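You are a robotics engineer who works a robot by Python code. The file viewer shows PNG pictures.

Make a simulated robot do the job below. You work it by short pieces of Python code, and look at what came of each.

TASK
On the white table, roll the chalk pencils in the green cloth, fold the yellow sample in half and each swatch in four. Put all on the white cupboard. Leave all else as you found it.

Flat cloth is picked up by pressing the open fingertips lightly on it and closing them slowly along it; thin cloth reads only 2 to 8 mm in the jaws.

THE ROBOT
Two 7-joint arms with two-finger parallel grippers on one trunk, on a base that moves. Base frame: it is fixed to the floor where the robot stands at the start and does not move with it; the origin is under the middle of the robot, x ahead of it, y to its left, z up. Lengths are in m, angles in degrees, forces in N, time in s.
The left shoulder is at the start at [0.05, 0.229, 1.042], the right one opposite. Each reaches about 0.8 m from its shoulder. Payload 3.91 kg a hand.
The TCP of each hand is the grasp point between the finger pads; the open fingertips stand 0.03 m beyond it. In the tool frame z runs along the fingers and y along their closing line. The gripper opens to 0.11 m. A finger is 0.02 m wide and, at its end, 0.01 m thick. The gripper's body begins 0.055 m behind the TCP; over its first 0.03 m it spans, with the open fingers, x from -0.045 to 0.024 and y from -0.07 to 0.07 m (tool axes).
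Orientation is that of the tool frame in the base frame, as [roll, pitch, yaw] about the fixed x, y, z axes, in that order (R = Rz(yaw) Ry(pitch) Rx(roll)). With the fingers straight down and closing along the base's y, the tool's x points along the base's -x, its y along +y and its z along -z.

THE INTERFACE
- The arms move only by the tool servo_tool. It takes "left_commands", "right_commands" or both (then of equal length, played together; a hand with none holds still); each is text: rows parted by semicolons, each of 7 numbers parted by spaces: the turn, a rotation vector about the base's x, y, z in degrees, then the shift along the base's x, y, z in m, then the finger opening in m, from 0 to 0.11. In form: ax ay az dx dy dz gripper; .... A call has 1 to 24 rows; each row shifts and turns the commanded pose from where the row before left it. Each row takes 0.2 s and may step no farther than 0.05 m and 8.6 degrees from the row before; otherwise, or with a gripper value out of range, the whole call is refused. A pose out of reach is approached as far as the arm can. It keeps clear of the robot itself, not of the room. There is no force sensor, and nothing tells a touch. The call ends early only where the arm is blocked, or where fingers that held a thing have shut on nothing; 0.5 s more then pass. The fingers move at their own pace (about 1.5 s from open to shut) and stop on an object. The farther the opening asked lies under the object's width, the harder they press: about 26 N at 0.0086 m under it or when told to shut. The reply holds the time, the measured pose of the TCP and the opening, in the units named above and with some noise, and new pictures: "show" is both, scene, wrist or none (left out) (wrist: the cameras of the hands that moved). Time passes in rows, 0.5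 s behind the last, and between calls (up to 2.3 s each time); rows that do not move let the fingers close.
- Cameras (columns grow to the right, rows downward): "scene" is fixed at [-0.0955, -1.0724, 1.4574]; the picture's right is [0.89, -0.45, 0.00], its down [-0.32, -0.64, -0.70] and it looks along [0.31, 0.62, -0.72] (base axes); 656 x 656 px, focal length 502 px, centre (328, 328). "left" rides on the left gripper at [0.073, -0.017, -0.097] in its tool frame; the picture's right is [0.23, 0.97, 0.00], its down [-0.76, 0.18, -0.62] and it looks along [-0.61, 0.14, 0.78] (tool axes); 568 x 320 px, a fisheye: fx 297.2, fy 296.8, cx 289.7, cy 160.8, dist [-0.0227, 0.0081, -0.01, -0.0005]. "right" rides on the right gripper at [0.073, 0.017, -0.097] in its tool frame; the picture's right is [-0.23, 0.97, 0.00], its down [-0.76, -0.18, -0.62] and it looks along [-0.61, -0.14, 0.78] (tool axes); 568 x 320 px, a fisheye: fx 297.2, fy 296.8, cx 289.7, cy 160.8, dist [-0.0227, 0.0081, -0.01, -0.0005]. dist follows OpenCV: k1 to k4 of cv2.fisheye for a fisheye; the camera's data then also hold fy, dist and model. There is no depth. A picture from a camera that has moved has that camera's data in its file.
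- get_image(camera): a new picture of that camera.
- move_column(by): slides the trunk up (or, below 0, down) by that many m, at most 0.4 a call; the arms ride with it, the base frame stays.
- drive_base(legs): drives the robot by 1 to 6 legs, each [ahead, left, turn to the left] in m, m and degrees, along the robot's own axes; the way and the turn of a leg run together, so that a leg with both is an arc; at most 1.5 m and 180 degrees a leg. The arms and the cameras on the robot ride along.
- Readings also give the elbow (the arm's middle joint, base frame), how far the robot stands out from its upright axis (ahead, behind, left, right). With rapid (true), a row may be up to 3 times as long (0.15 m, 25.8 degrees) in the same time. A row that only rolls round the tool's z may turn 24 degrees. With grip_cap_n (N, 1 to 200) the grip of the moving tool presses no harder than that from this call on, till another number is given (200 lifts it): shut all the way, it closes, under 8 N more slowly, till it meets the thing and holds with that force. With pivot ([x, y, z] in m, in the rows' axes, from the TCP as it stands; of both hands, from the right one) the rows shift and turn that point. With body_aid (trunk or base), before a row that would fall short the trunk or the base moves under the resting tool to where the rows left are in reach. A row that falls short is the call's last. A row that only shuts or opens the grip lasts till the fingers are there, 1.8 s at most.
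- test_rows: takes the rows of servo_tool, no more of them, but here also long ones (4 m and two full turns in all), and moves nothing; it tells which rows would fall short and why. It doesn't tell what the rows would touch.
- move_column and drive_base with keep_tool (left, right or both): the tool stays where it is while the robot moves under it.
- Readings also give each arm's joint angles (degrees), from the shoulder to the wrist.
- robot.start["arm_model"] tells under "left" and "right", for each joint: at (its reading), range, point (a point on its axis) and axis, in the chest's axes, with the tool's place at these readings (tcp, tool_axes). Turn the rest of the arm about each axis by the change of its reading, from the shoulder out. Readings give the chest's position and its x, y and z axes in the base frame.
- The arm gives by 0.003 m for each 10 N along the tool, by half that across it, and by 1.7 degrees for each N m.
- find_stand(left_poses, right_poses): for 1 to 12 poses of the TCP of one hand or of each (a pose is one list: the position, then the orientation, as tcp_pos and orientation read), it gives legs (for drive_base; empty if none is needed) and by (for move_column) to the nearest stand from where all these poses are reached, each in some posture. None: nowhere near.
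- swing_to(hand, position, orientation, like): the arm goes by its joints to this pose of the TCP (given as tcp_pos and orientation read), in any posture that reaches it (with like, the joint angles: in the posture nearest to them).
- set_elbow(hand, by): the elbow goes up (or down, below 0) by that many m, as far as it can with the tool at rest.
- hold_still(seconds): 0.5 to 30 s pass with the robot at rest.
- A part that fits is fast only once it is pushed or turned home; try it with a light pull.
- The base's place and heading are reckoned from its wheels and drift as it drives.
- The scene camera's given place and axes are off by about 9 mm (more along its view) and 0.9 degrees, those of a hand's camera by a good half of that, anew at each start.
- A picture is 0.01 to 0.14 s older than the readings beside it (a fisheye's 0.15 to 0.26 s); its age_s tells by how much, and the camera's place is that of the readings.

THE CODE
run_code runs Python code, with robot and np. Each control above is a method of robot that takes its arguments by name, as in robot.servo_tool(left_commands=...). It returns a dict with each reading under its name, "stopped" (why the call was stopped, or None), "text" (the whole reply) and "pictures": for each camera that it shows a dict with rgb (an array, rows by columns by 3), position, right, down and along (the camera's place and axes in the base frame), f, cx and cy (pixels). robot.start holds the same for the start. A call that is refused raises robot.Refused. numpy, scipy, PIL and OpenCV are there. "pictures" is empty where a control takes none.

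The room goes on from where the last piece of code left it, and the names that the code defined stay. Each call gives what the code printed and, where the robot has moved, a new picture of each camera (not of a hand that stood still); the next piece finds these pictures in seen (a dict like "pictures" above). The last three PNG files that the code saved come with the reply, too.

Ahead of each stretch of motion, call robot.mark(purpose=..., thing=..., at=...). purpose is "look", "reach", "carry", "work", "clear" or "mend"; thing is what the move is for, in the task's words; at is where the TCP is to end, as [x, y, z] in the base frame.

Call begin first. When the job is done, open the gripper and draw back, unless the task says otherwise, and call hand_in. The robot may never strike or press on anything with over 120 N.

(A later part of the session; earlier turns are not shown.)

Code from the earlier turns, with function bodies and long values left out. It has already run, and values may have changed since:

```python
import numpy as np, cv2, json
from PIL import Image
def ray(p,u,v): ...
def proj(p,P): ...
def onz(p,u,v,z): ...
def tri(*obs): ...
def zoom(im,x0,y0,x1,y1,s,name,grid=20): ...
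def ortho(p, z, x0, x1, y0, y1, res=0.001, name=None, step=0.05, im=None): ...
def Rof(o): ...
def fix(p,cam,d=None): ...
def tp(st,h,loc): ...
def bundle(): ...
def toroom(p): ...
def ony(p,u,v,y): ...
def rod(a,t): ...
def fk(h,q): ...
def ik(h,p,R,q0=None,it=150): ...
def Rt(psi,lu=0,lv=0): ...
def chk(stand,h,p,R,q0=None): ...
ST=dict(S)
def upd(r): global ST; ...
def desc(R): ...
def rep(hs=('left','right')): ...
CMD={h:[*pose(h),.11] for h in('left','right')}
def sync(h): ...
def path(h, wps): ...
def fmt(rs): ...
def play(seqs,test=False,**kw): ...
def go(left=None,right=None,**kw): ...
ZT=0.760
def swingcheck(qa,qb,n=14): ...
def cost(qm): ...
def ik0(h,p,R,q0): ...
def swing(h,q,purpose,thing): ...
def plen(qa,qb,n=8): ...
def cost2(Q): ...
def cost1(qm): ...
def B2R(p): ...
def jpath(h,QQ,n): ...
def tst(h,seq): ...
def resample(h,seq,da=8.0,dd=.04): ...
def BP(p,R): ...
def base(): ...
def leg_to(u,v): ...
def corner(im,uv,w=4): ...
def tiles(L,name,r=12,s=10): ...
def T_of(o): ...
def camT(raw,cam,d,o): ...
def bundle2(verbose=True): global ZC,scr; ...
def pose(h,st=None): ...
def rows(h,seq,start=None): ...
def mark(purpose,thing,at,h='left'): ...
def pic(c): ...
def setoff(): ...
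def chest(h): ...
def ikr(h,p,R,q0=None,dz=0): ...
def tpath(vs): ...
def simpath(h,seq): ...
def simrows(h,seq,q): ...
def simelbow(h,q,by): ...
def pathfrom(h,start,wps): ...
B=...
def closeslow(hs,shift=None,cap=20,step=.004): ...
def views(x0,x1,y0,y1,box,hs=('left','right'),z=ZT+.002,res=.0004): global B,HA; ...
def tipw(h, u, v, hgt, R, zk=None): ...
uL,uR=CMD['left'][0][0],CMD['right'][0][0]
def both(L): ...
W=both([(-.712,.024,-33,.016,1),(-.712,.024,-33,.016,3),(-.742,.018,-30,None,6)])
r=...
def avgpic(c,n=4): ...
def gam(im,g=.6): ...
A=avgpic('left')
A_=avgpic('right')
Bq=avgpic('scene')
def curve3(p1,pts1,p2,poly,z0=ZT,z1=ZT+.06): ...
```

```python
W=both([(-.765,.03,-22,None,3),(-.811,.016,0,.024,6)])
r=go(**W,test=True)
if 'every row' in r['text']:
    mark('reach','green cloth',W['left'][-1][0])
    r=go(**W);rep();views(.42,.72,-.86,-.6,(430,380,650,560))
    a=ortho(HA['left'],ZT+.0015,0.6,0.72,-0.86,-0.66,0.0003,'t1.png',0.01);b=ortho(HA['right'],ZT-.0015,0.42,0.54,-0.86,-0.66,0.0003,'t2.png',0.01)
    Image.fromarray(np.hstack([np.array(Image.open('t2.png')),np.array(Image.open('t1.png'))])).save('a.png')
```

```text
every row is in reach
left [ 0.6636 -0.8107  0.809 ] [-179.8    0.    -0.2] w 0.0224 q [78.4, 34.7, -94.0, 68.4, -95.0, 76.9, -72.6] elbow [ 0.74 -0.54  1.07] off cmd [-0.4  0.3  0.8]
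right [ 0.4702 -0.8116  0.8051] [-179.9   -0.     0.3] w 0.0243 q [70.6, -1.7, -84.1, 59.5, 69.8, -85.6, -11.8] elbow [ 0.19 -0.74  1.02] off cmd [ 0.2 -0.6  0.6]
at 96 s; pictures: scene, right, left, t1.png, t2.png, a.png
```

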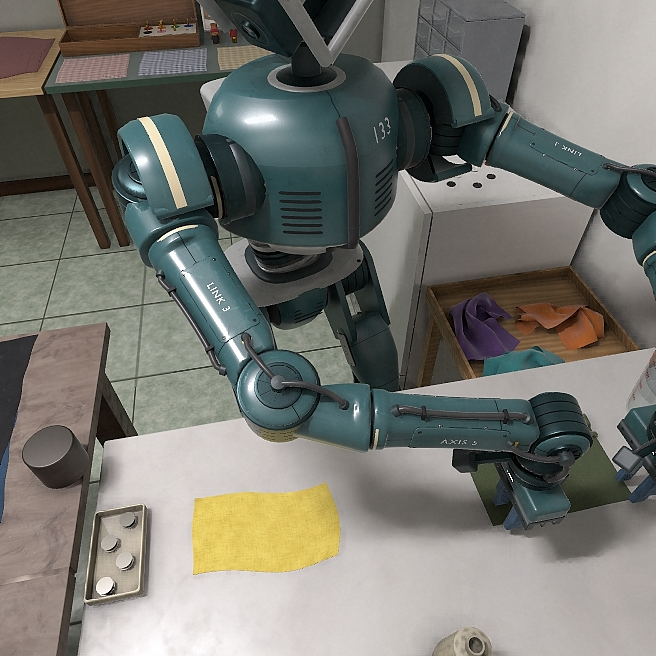

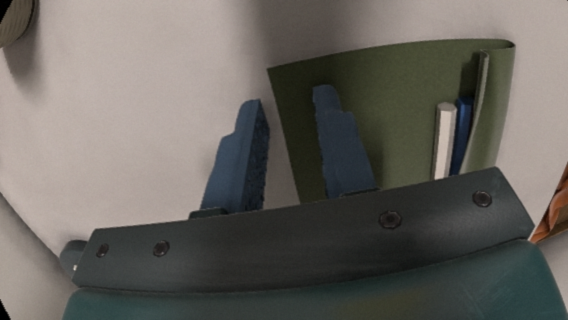

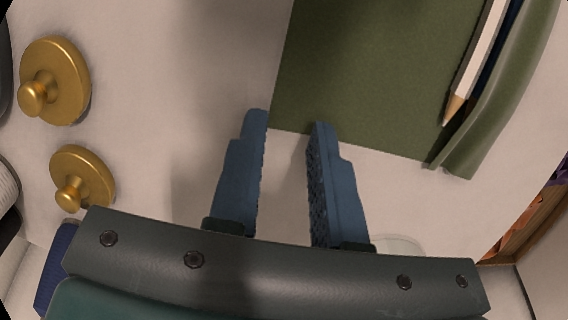

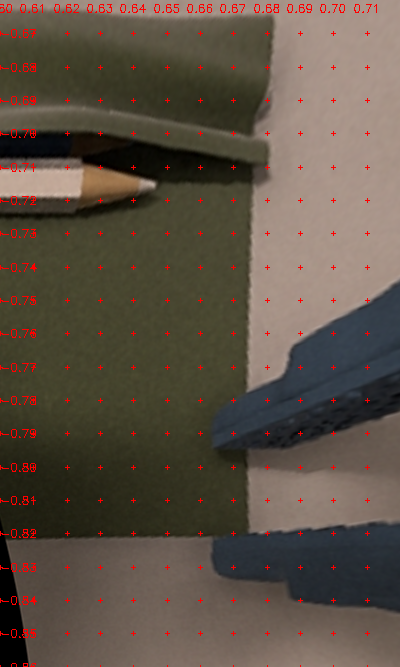

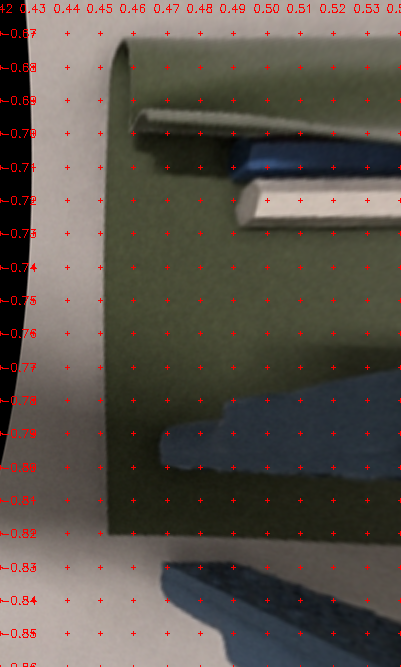

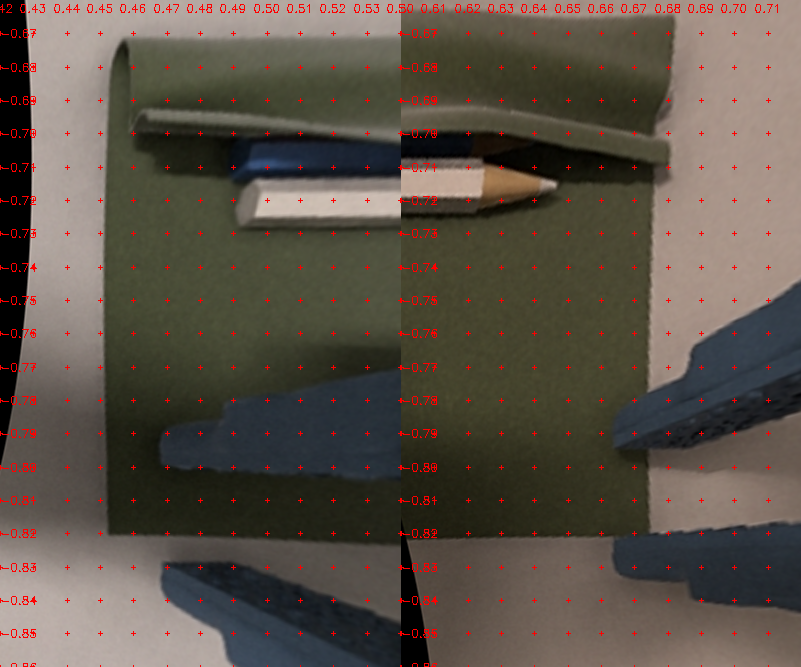

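```python
def closeslow(hs,cap=20,step=.006):
    g=max(CMD[h][2] for h in hs);G=[x for x in np.arange(g-step,.0115,-step)]+[0]
    return play({h:[(CMD[h][0],CMD[h][1],min(x,CMD[h][2])) for x in G] for h in hs},grip_cap_n=cap)
uR=.467
r=go(left=[((uL-.001,-.811,.7915),None,None,4)],right=[((uR,-.8105,.7875),None,None,4)]);rep()
r=closeslow(['left','right']);rep();print(ST['clock'])
A=avgpic('left');A_=avgpic('right')
zoom(gam(A['rgb']),220,0,380,160,6,'a.png',10);zoom(gam(A_['rgb']),220,30,380,190,6,'b.png',10)
```

```text
left [ 0.6633 -0.8108  0.7953] [-179.8   -0.1   -0.3] w 0.0224 q [77.0, 33.8, -94.2, 66.7, -95.5, 75.5, -73.2] elbow [ 0.74 -0.54  1.06] off cmd [0.3 0.2 3.8]
right [ 0.4674 -0.8108  0.7906] [-179.9   -0.     0.2] w 0.0243 q [69.2, -1.6, -84.6, 58.7, 68.9, -84.2, -12.3] elbow [ 0.19 -0.74  1.02] off cmd [ 0.4 -0.3  3.1]
left [ 0.6624 -0.8107  0.7952] [-179.8   -0.2   -0.1] w 0.0015 q [77.0, 33.9, -94.3, 67.1, -95.7, 75.4, -72.8] elbow [ 0.74 -0.54  1.06] off cmd [-0.6  0.3  3.7]
right [ 0.4674 -0.8109  0.7906] [-179.8    0.3    0.1] w 0.0015 q [69.2, -1.8, -84.5, 58.4, 69.0, -84.5, -12.5] elbow [ 0.19 -0.74  1.02] off cmd [ 0.4 -0.4  3.1]
103.9
at 104 s; pictures: scene, right, left, a.png, b.png
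```

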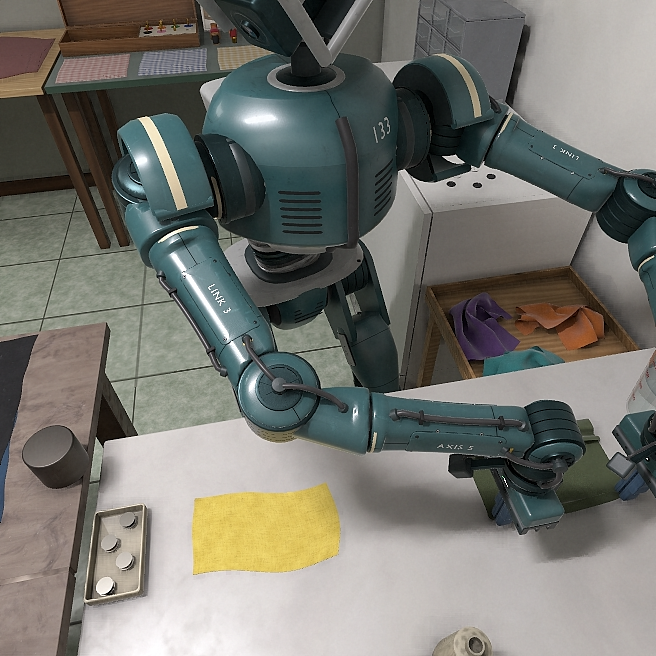

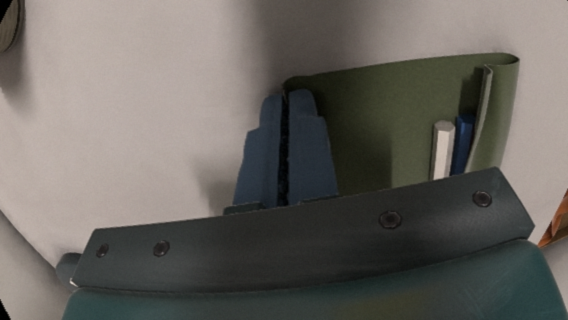

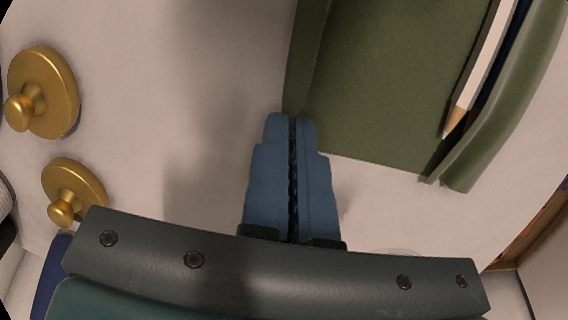

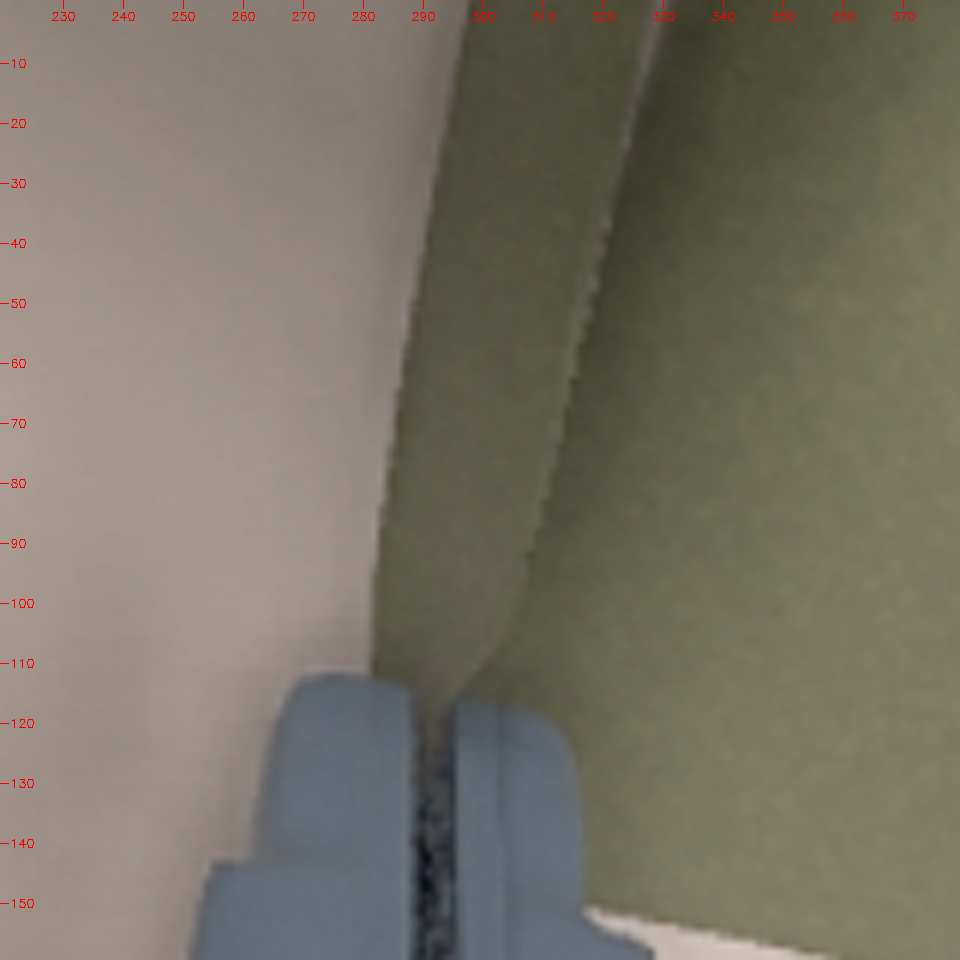

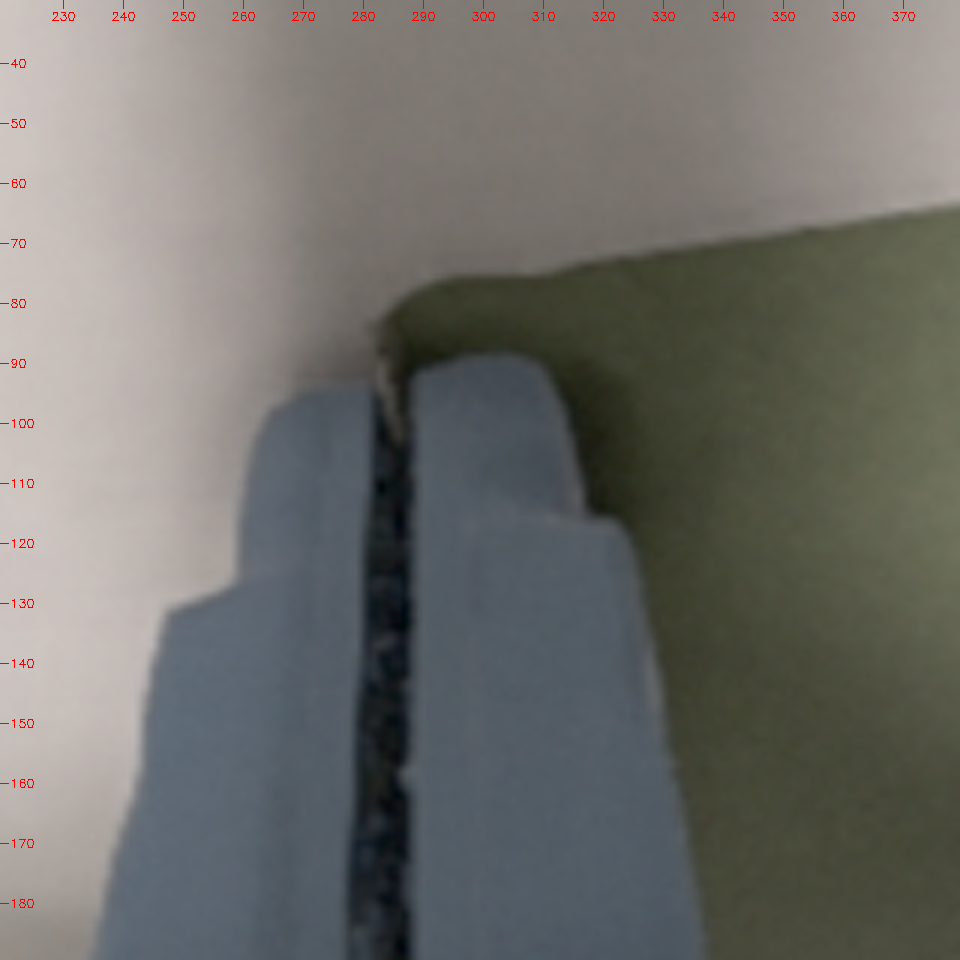

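```python
print('white tip',onz(A,443.5,139,ZT+.008),'fold L',onz(A,466,193,ZT+.015),'fold R',onz(A_,519,60,ZT+.008),'white end',onz(A_,445,126,ZT+.005))
vw=-.731
L=[(-.806,.022,0,None,3),(-.785,.058,8,None,4),(-.745,.075,20,None,5),(-.705,.064,33,None,5),(-.678,.040,45,None,4),(-.672,.026,50,None,3)]
W=both(L);r=go(**W,test=True)
for h in W:
    for x in simrows(h,path(h,W[h]),np.array(ST[h+'_joint angles']))[5::6]: print(h,np.round(x[0]),round(x[1],3),np.round(x[2],2))
```

```text
white tip [ 0.6441 -0.7265  0.768 ] fold L [ 0.6728 -0.6912  0.775 ] fold R [ 0.4534 -0.687   0.768 ] white end [ 0.4899 -0.7309  0.765 ]
every row is in reach
left [ 81.  44. -93.  84. -98.  74. -66.] 0.0 [ 0.76 -0.49  1.09]
left [  80.   61.  -93.  108. -110.   64.  -56.] 0.0 [ 0.8  -0.41  1.09]
left [  70.   76.  -95.  125. -136.   46.  -41.] 0.0 [ 0.81 -0.32  1.09]
left [  -9.   72.  -26.  126. -164.   34.  -40.] 0.001 [ 0.78 -0.24  1.02]
right [ 73.   1. -85.  73.  66. -89.  -2.] 0.0 [ 0.17 -0.74  1.04]
right [ 75.  -0. -90.  90.  56. -95.  17.] 0.0 [ 0.18 -0.74  1.05]
right [  74.   -8. -101.   97.   43. -104.   33.] 0.0 [ 0.21 -0.72  1.04]
right [  69.  -16. -114.   93.   33. -109.   43.] 0.0 [ 0.25 -0.69  1.02]
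at 104 s; pictures: scene
```

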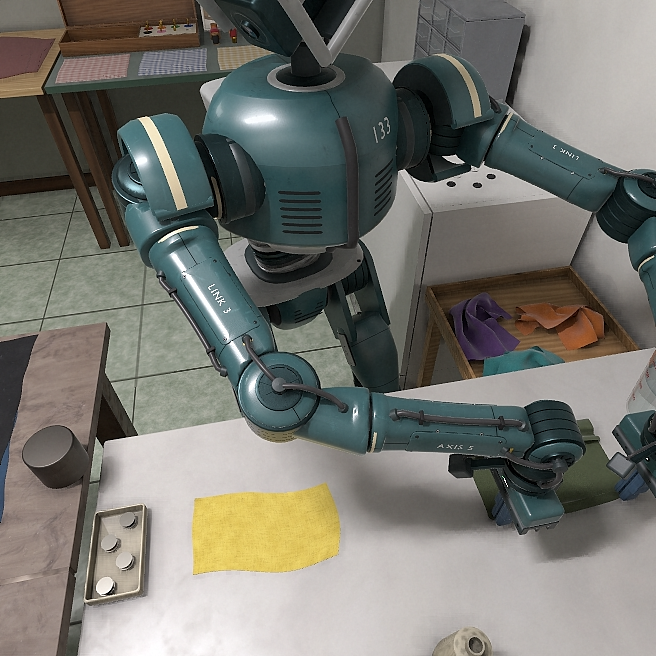

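```python
L=[(-.806,.022,0,None,3),(-.785,.058,6,None,4),(-.745,.075,15,None,5),(-.705,.064,26,None,5),(-.680,.040,36,None,4),(-.675,.026,40,None,3)]
W=both(L)
mark('work','green cloth',W['left'][-1][0])
r=go(**W);rep();views(.42,.72,-.86,-.6,(440,360,640,500))
```

```text
left [ 0.6644 -0.6549  0.8123] [-179.8    0.2   40. ] w 0.0015 q [61.0, 79.2, -95.4, 126.2, -152.8, 38.2, -30.8] elbow [ 0.82 -0.31  1.08] off cmd [0.4 0.8 1.1]
right [ 0.4675 -0.6565  0.8084] [179.9   0.3  40.1] w 0.0019 q [71.4, -12.1, -108.5, 94.8, 39.5, -104.1, 38.9] elbow [ 0.24 -0.72  1.02] off cmd [ 0.5 -0.8  0.9]
at 110 s; pictures: scene, right, left, a.png, b.png, c.png
```

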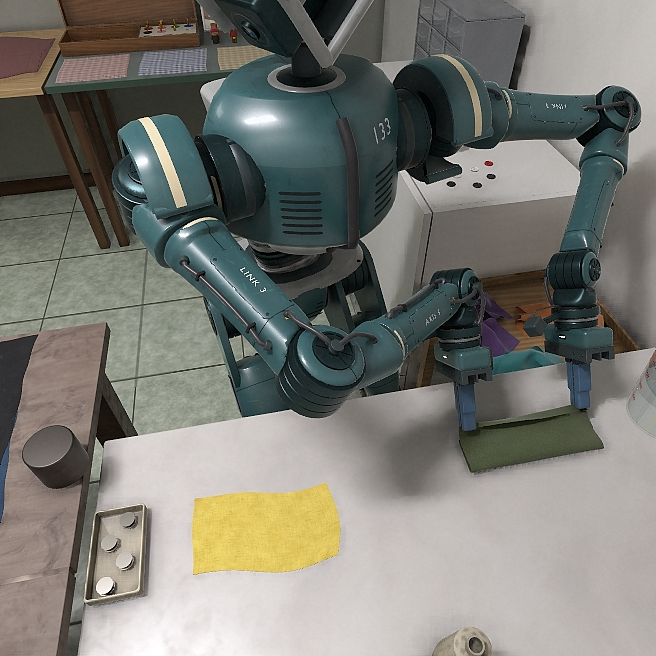

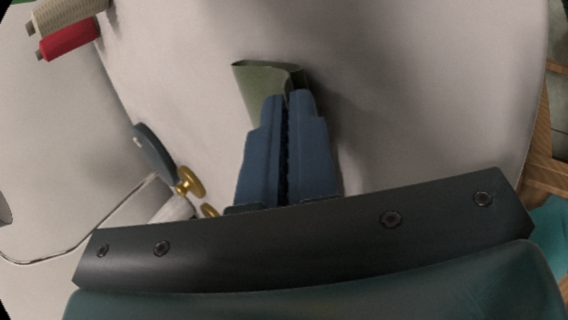

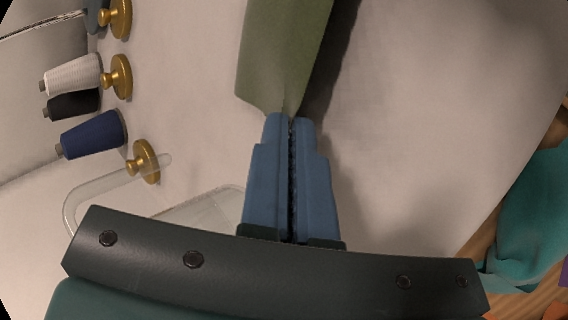

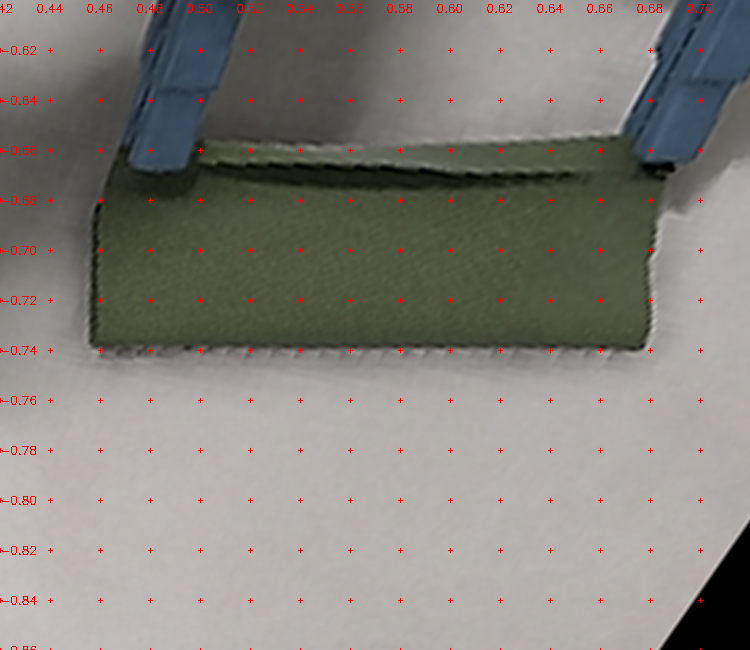

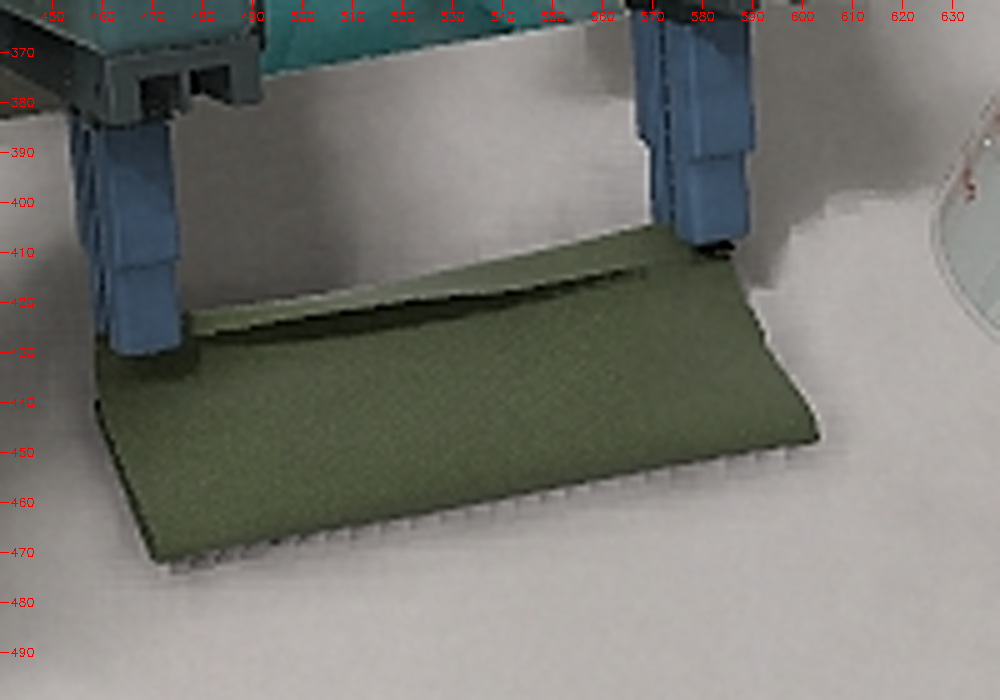

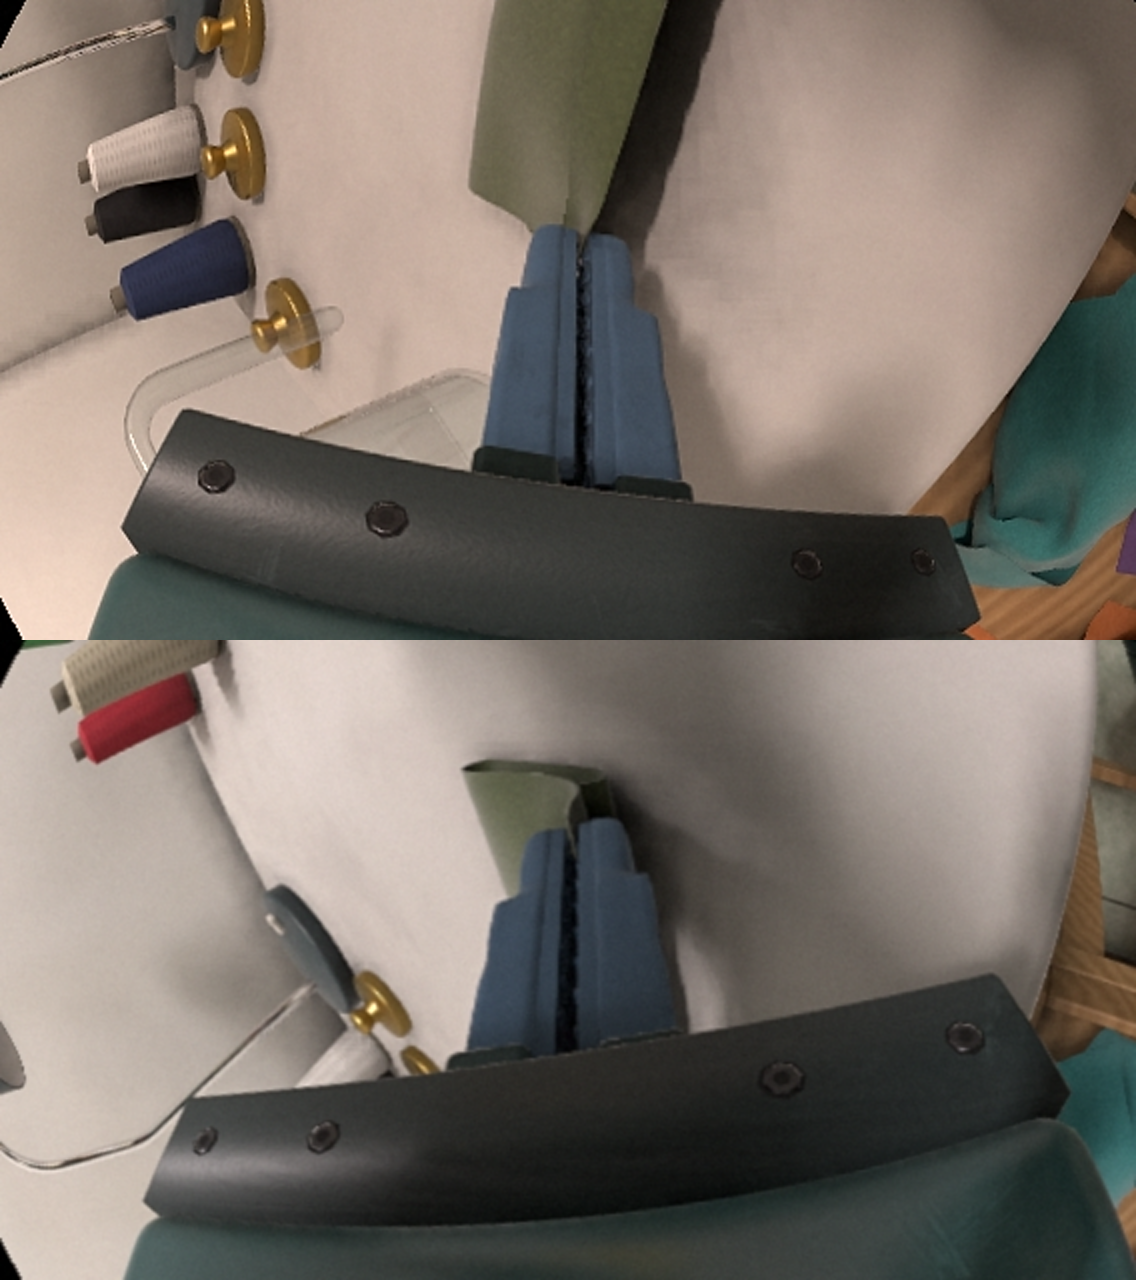

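```python
W=both([(-.668,.021,40,None,3)])
r=go(**W)
W=both([(-.668,.021,40,.012,1)]);r=go(**W)
mark('clear','green cloth',(.60,-.68,.86))
W=both([(-.645,.025,40,None,3)])
W['left']+=[((.64,-.65,.86),Rt(180,0,15),.05,5),((.575,-.70,.86),Rt(180),.085,5)]
W['right']+=[((.44,-.64,.85),Rt(180,0,20),None,4),((.30,-.70,.88),Rt(180),.03,6)]
r=go(**W,test=True)
if 'every row' in r['text']:
    r=go(**W);rep();views(.42,.72,-.86,-.6,(440,360,640,500))
```

```text
every row is in reach
left [ 0.5749 -0.6998  0.8611] [179.9  -0.1   0.1] w 0.0855 q [79.3, 47.2, -90.4, 108.8, -99.7, 84.6, -45.4] elbow [ 0.78 -0.48  1.08] off cmd [-0.1  0.2  1.1]
right [ 0.3004 -0.7007  0.8811] [179.9   0.    0.2] w 0.0296 q [74.0, 31.8, -84.0, 120.4, 76.7, -94.6, 14.7] elbow [ 0.01 -0.77  1.05] off cmd [ 0.4 -0.7  1.1]
at 117 s; pictures: scene, right, left, a.png, b.png, c.png
```

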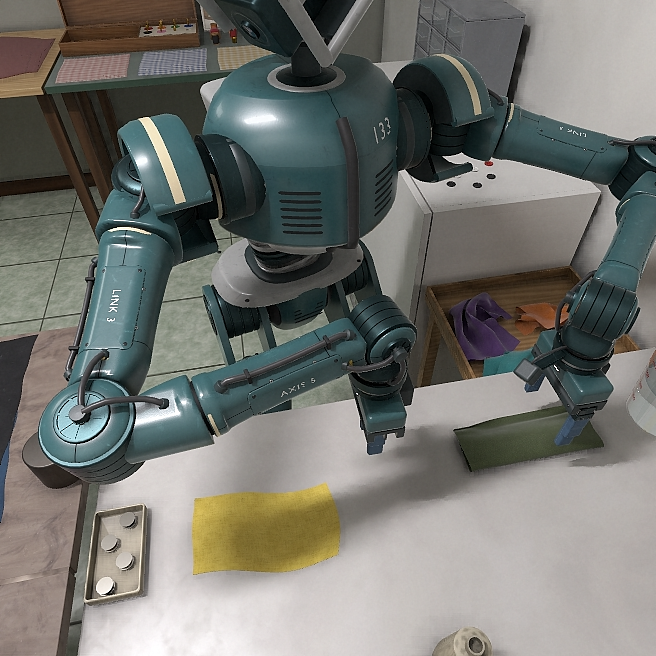

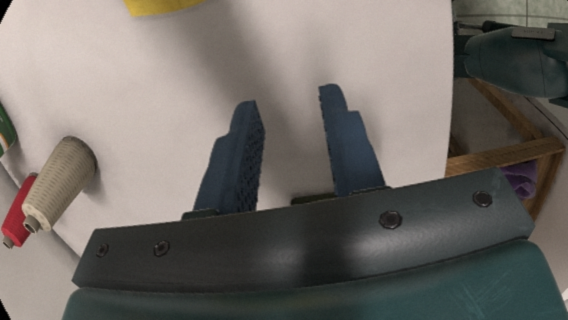

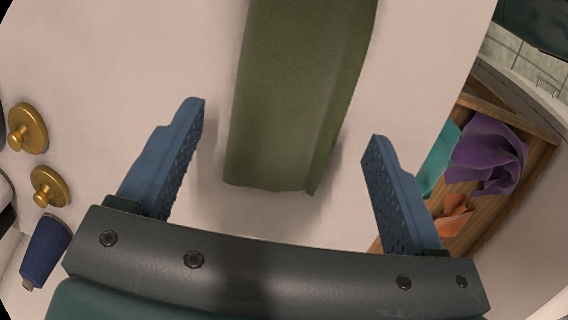

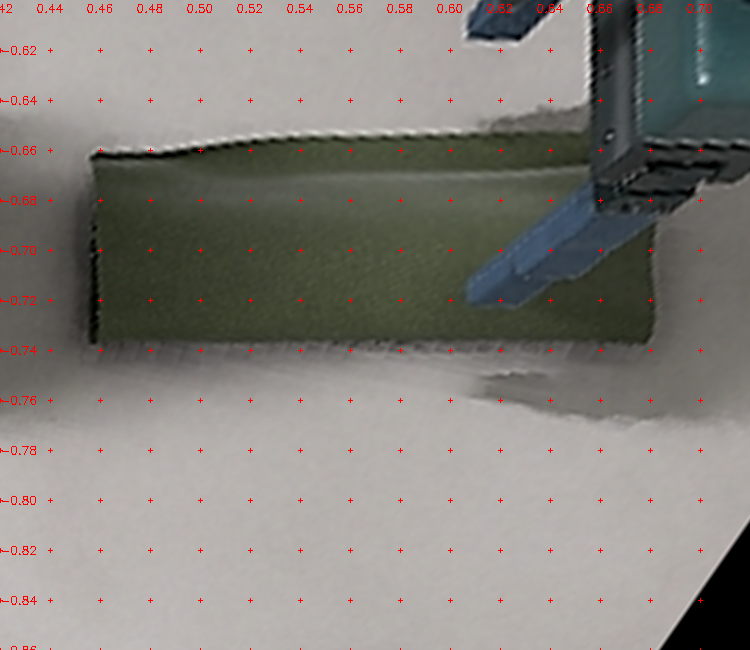

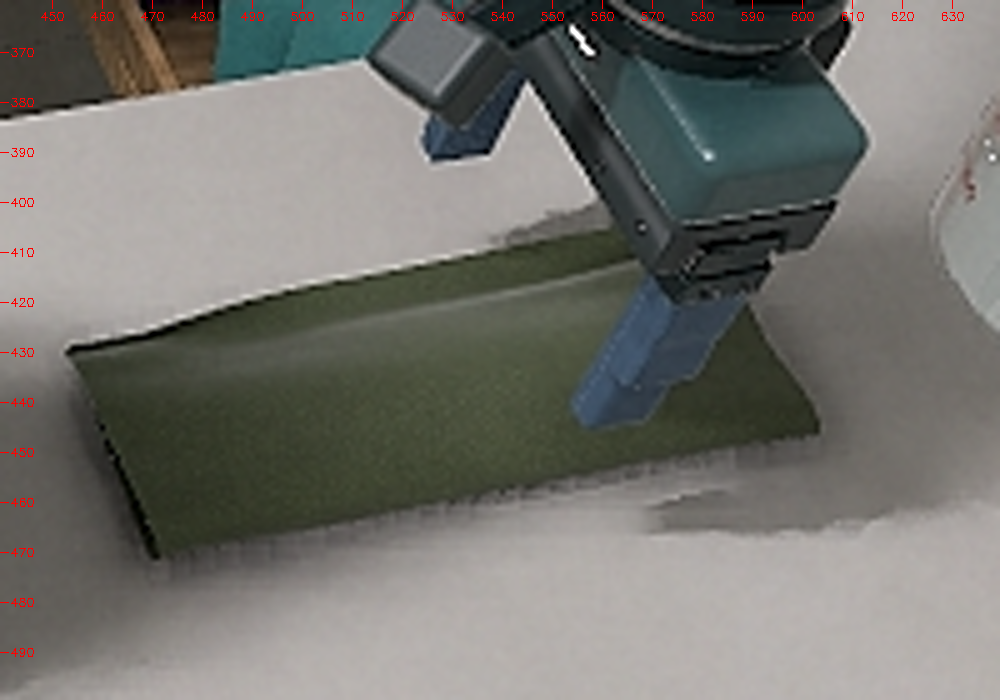

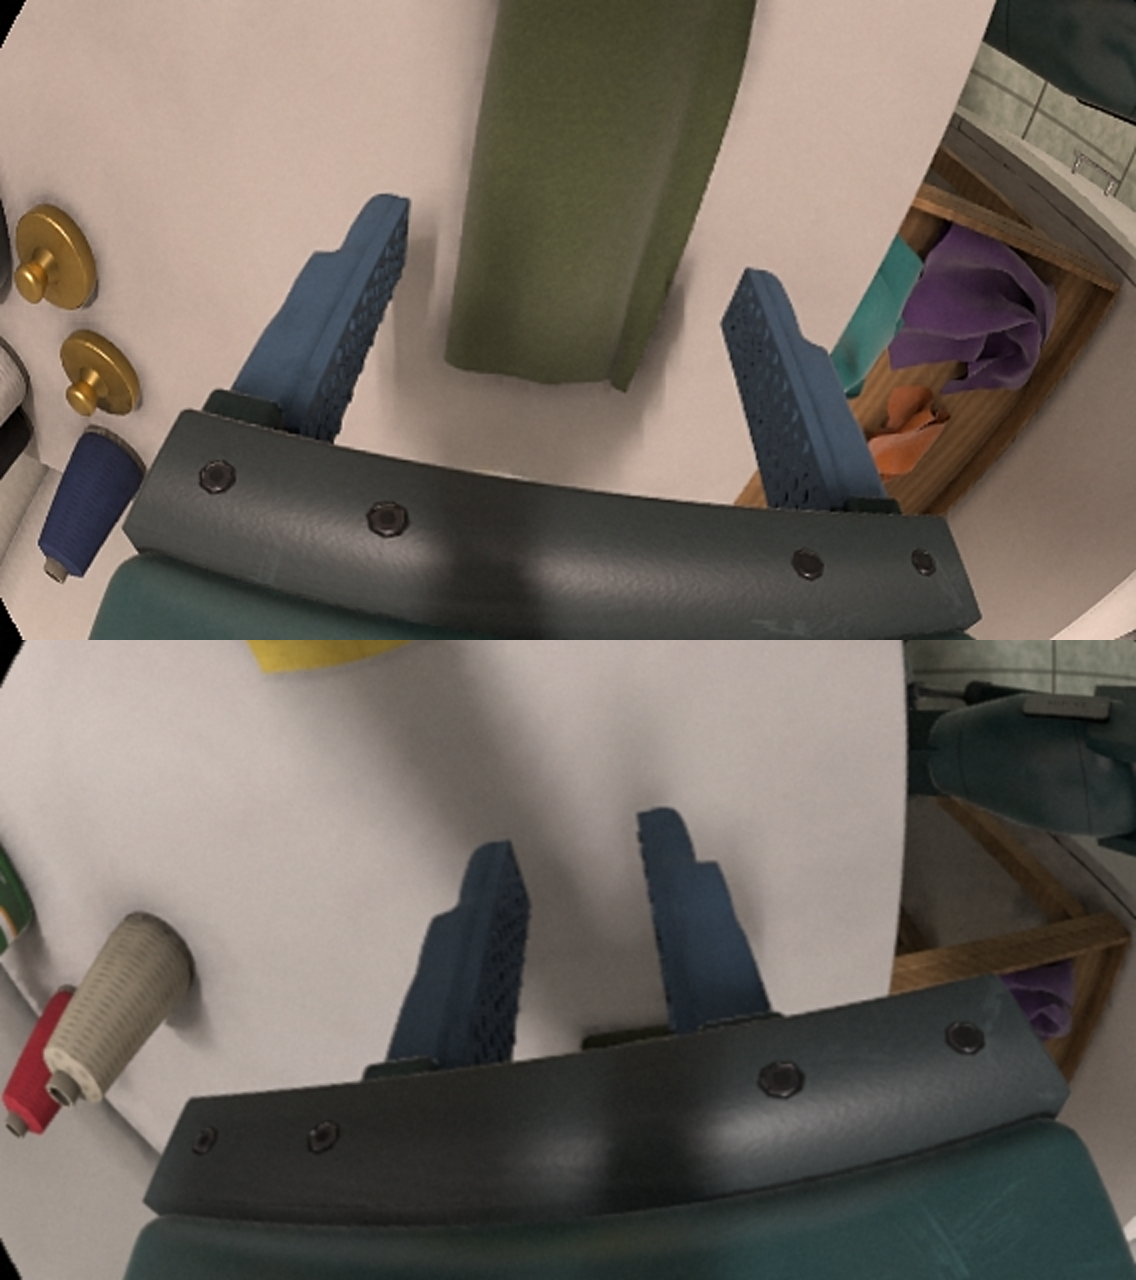

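```python
A=HA['left']
print('front',onz(A,235,100,ZT+.010),'tail edge',onz(A,352,90,ZT+.02),onz(A,352,90,ZT+.01))
print(curve3(B,[(500,416.3),(540,408.5),(555,406)],A,[(385,-40),(377,0),(370,45),(352,90),(335,140),(313,195)]))
mark('reach','green cloth roll',(.567,-.712,.797))
r=go(left=[((.567,-.712,.835),None,.067,3),((.567,-.712,.797),None,None,5)]);rep(['left'])
r=go(left=[(None,None,0,1)],grip_cap_n=12);rep(['left'])
views(.42,.72,-.86,-.6,(440,360,640,500),hs=('left',))
```

```text
front [ 0.5954 -0.7338  0.77  ] tail edge [ 0.5651 -0.6589  0.78  ] [ 0.569  -0.6557  0.77  ]
[[ 0.5433 -0.652   0.76    0.7954]
 [ 0.6137 -0.6523  0.763   0.3864]
 [ 0.6415 -0.6519  0.7618  0.402 ]]
left [ 0.567  -0.7116  0.7974] [180.   -0.2   0.1] w 0.0673 q [74.5, 42.8, -95.0, 102.3, -104.9, 77.5, -45.7] elbow [ 0.77 -0.5   1.06] off cmd [-0.   0.4  0.4]
left [ 0.567  -0.7115  0.7982] [180.   -0.1   0.1] w 0.0228 q [74.6, 42.8, -95.0, 102.4, -104.8, 77.6, -45.7] elbow [ 0.77 -0.5   1.06] off cmd [-0.   0.5  1.2]
at 123 s; pictures: scene, left, a.png, b.png, c.png
```

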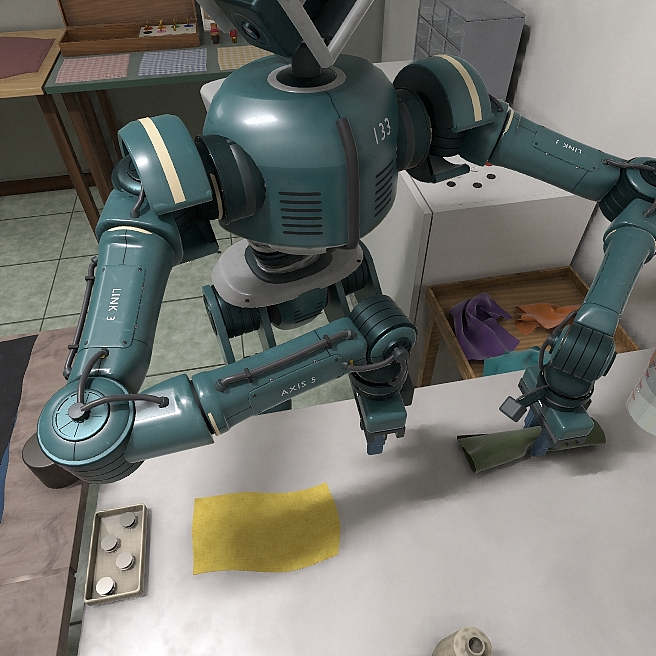

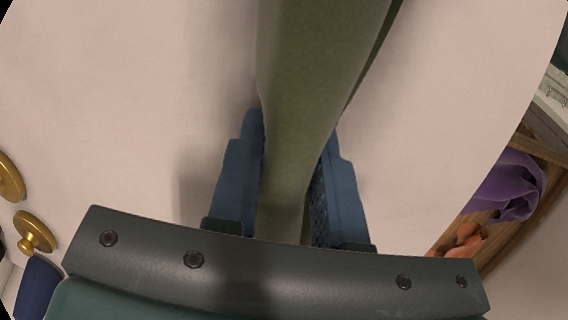

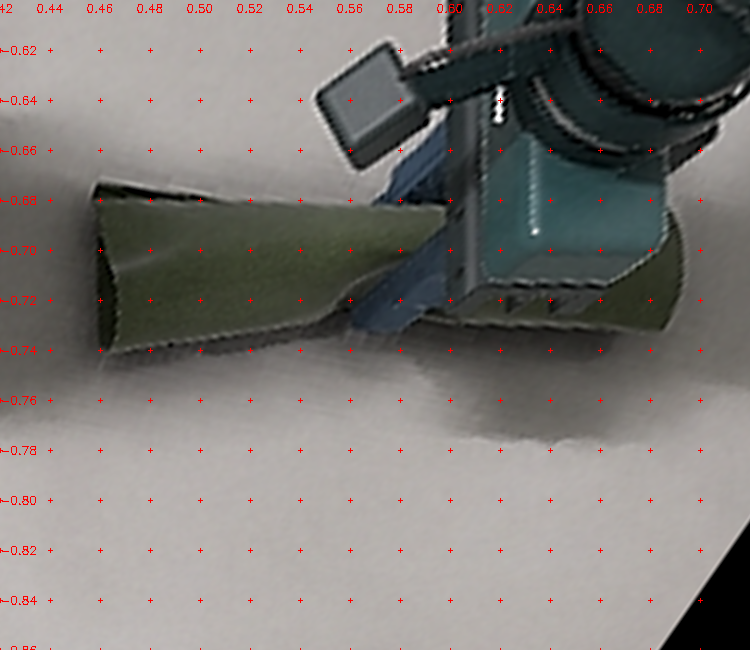

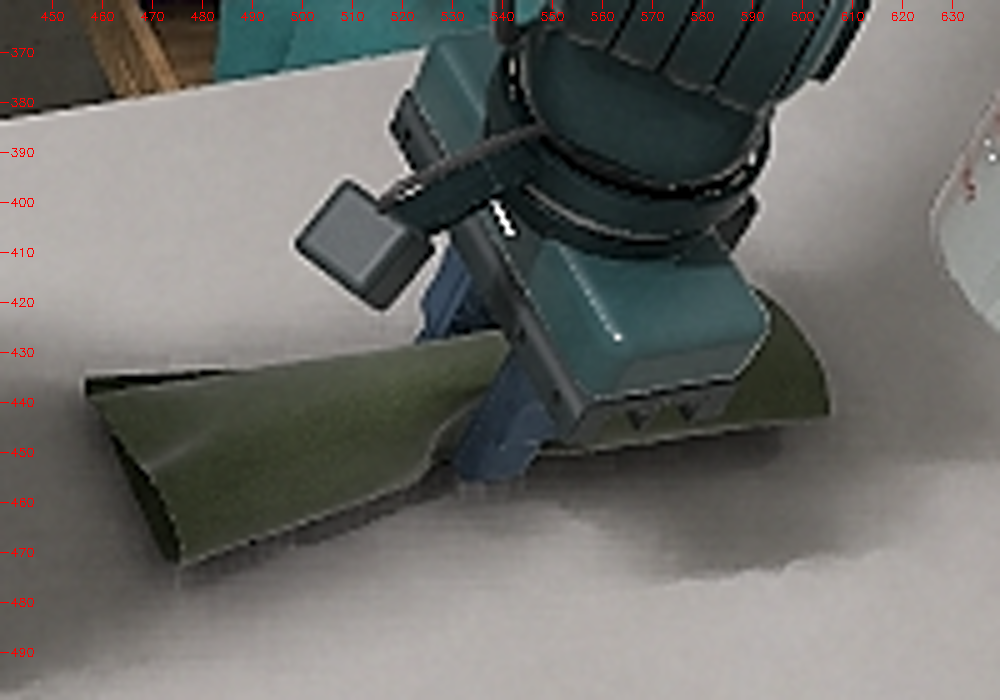

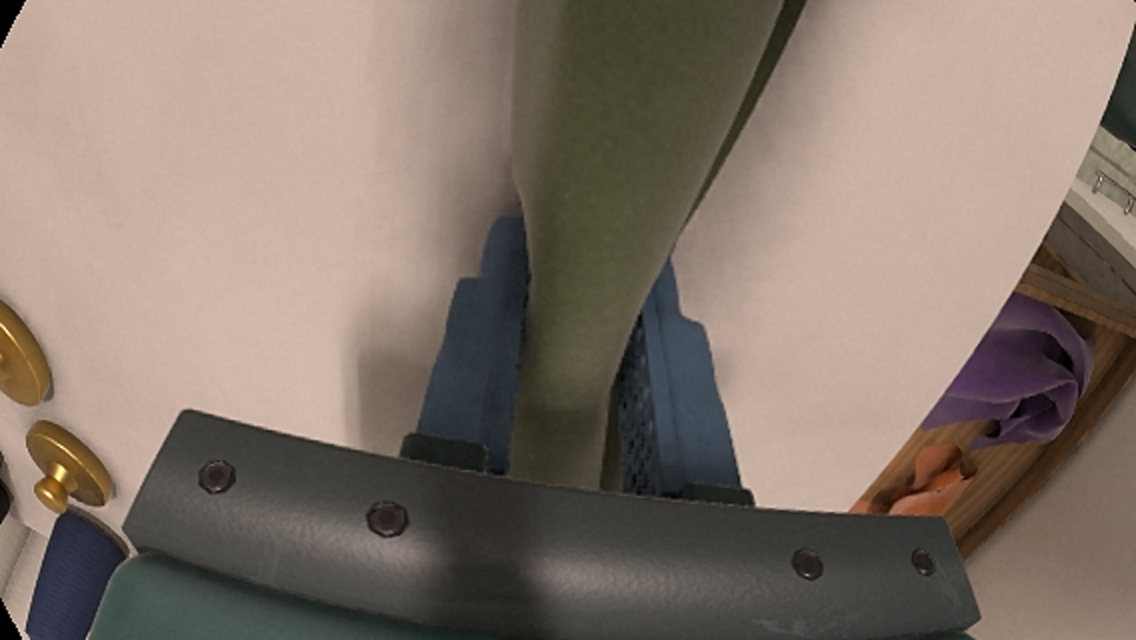

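```python
def one(h,L,psi=180):
    return [(tipw(h,u,v,z,Rt(psi,lu,lv)),Rt(psi,lu,lv),g,n) for u,v,z,lu,lv,g,n in L]
WL=one('left',[(.57,-.72,.03,0,5,None,3),(.61,-.89,.04,0,45,None,9)])
r=go(left=WL,test=True)
if 'every row' in r['text']:
    mark('work','green cloth roll',WL[-1][0])
    r=go(left=WL);rep(['left']);views(.45,.75,-.96,-.7,(470,420,656,580),hs=('left','right'))
```

```text
every row is in reach
left [ 0.6101 -0.8686  0.8239] [179.8   0.   45.1] w 0.0133 q [67.6, 42.8, -88.7, 91.7, -142.3, 42.4, -37.7] elbow [ 0.77 -0.49  1.03] off cmd [0.1 0.2 0.5]
at 128 s; pictures: scene, left, a.png, b.png, c.png
```

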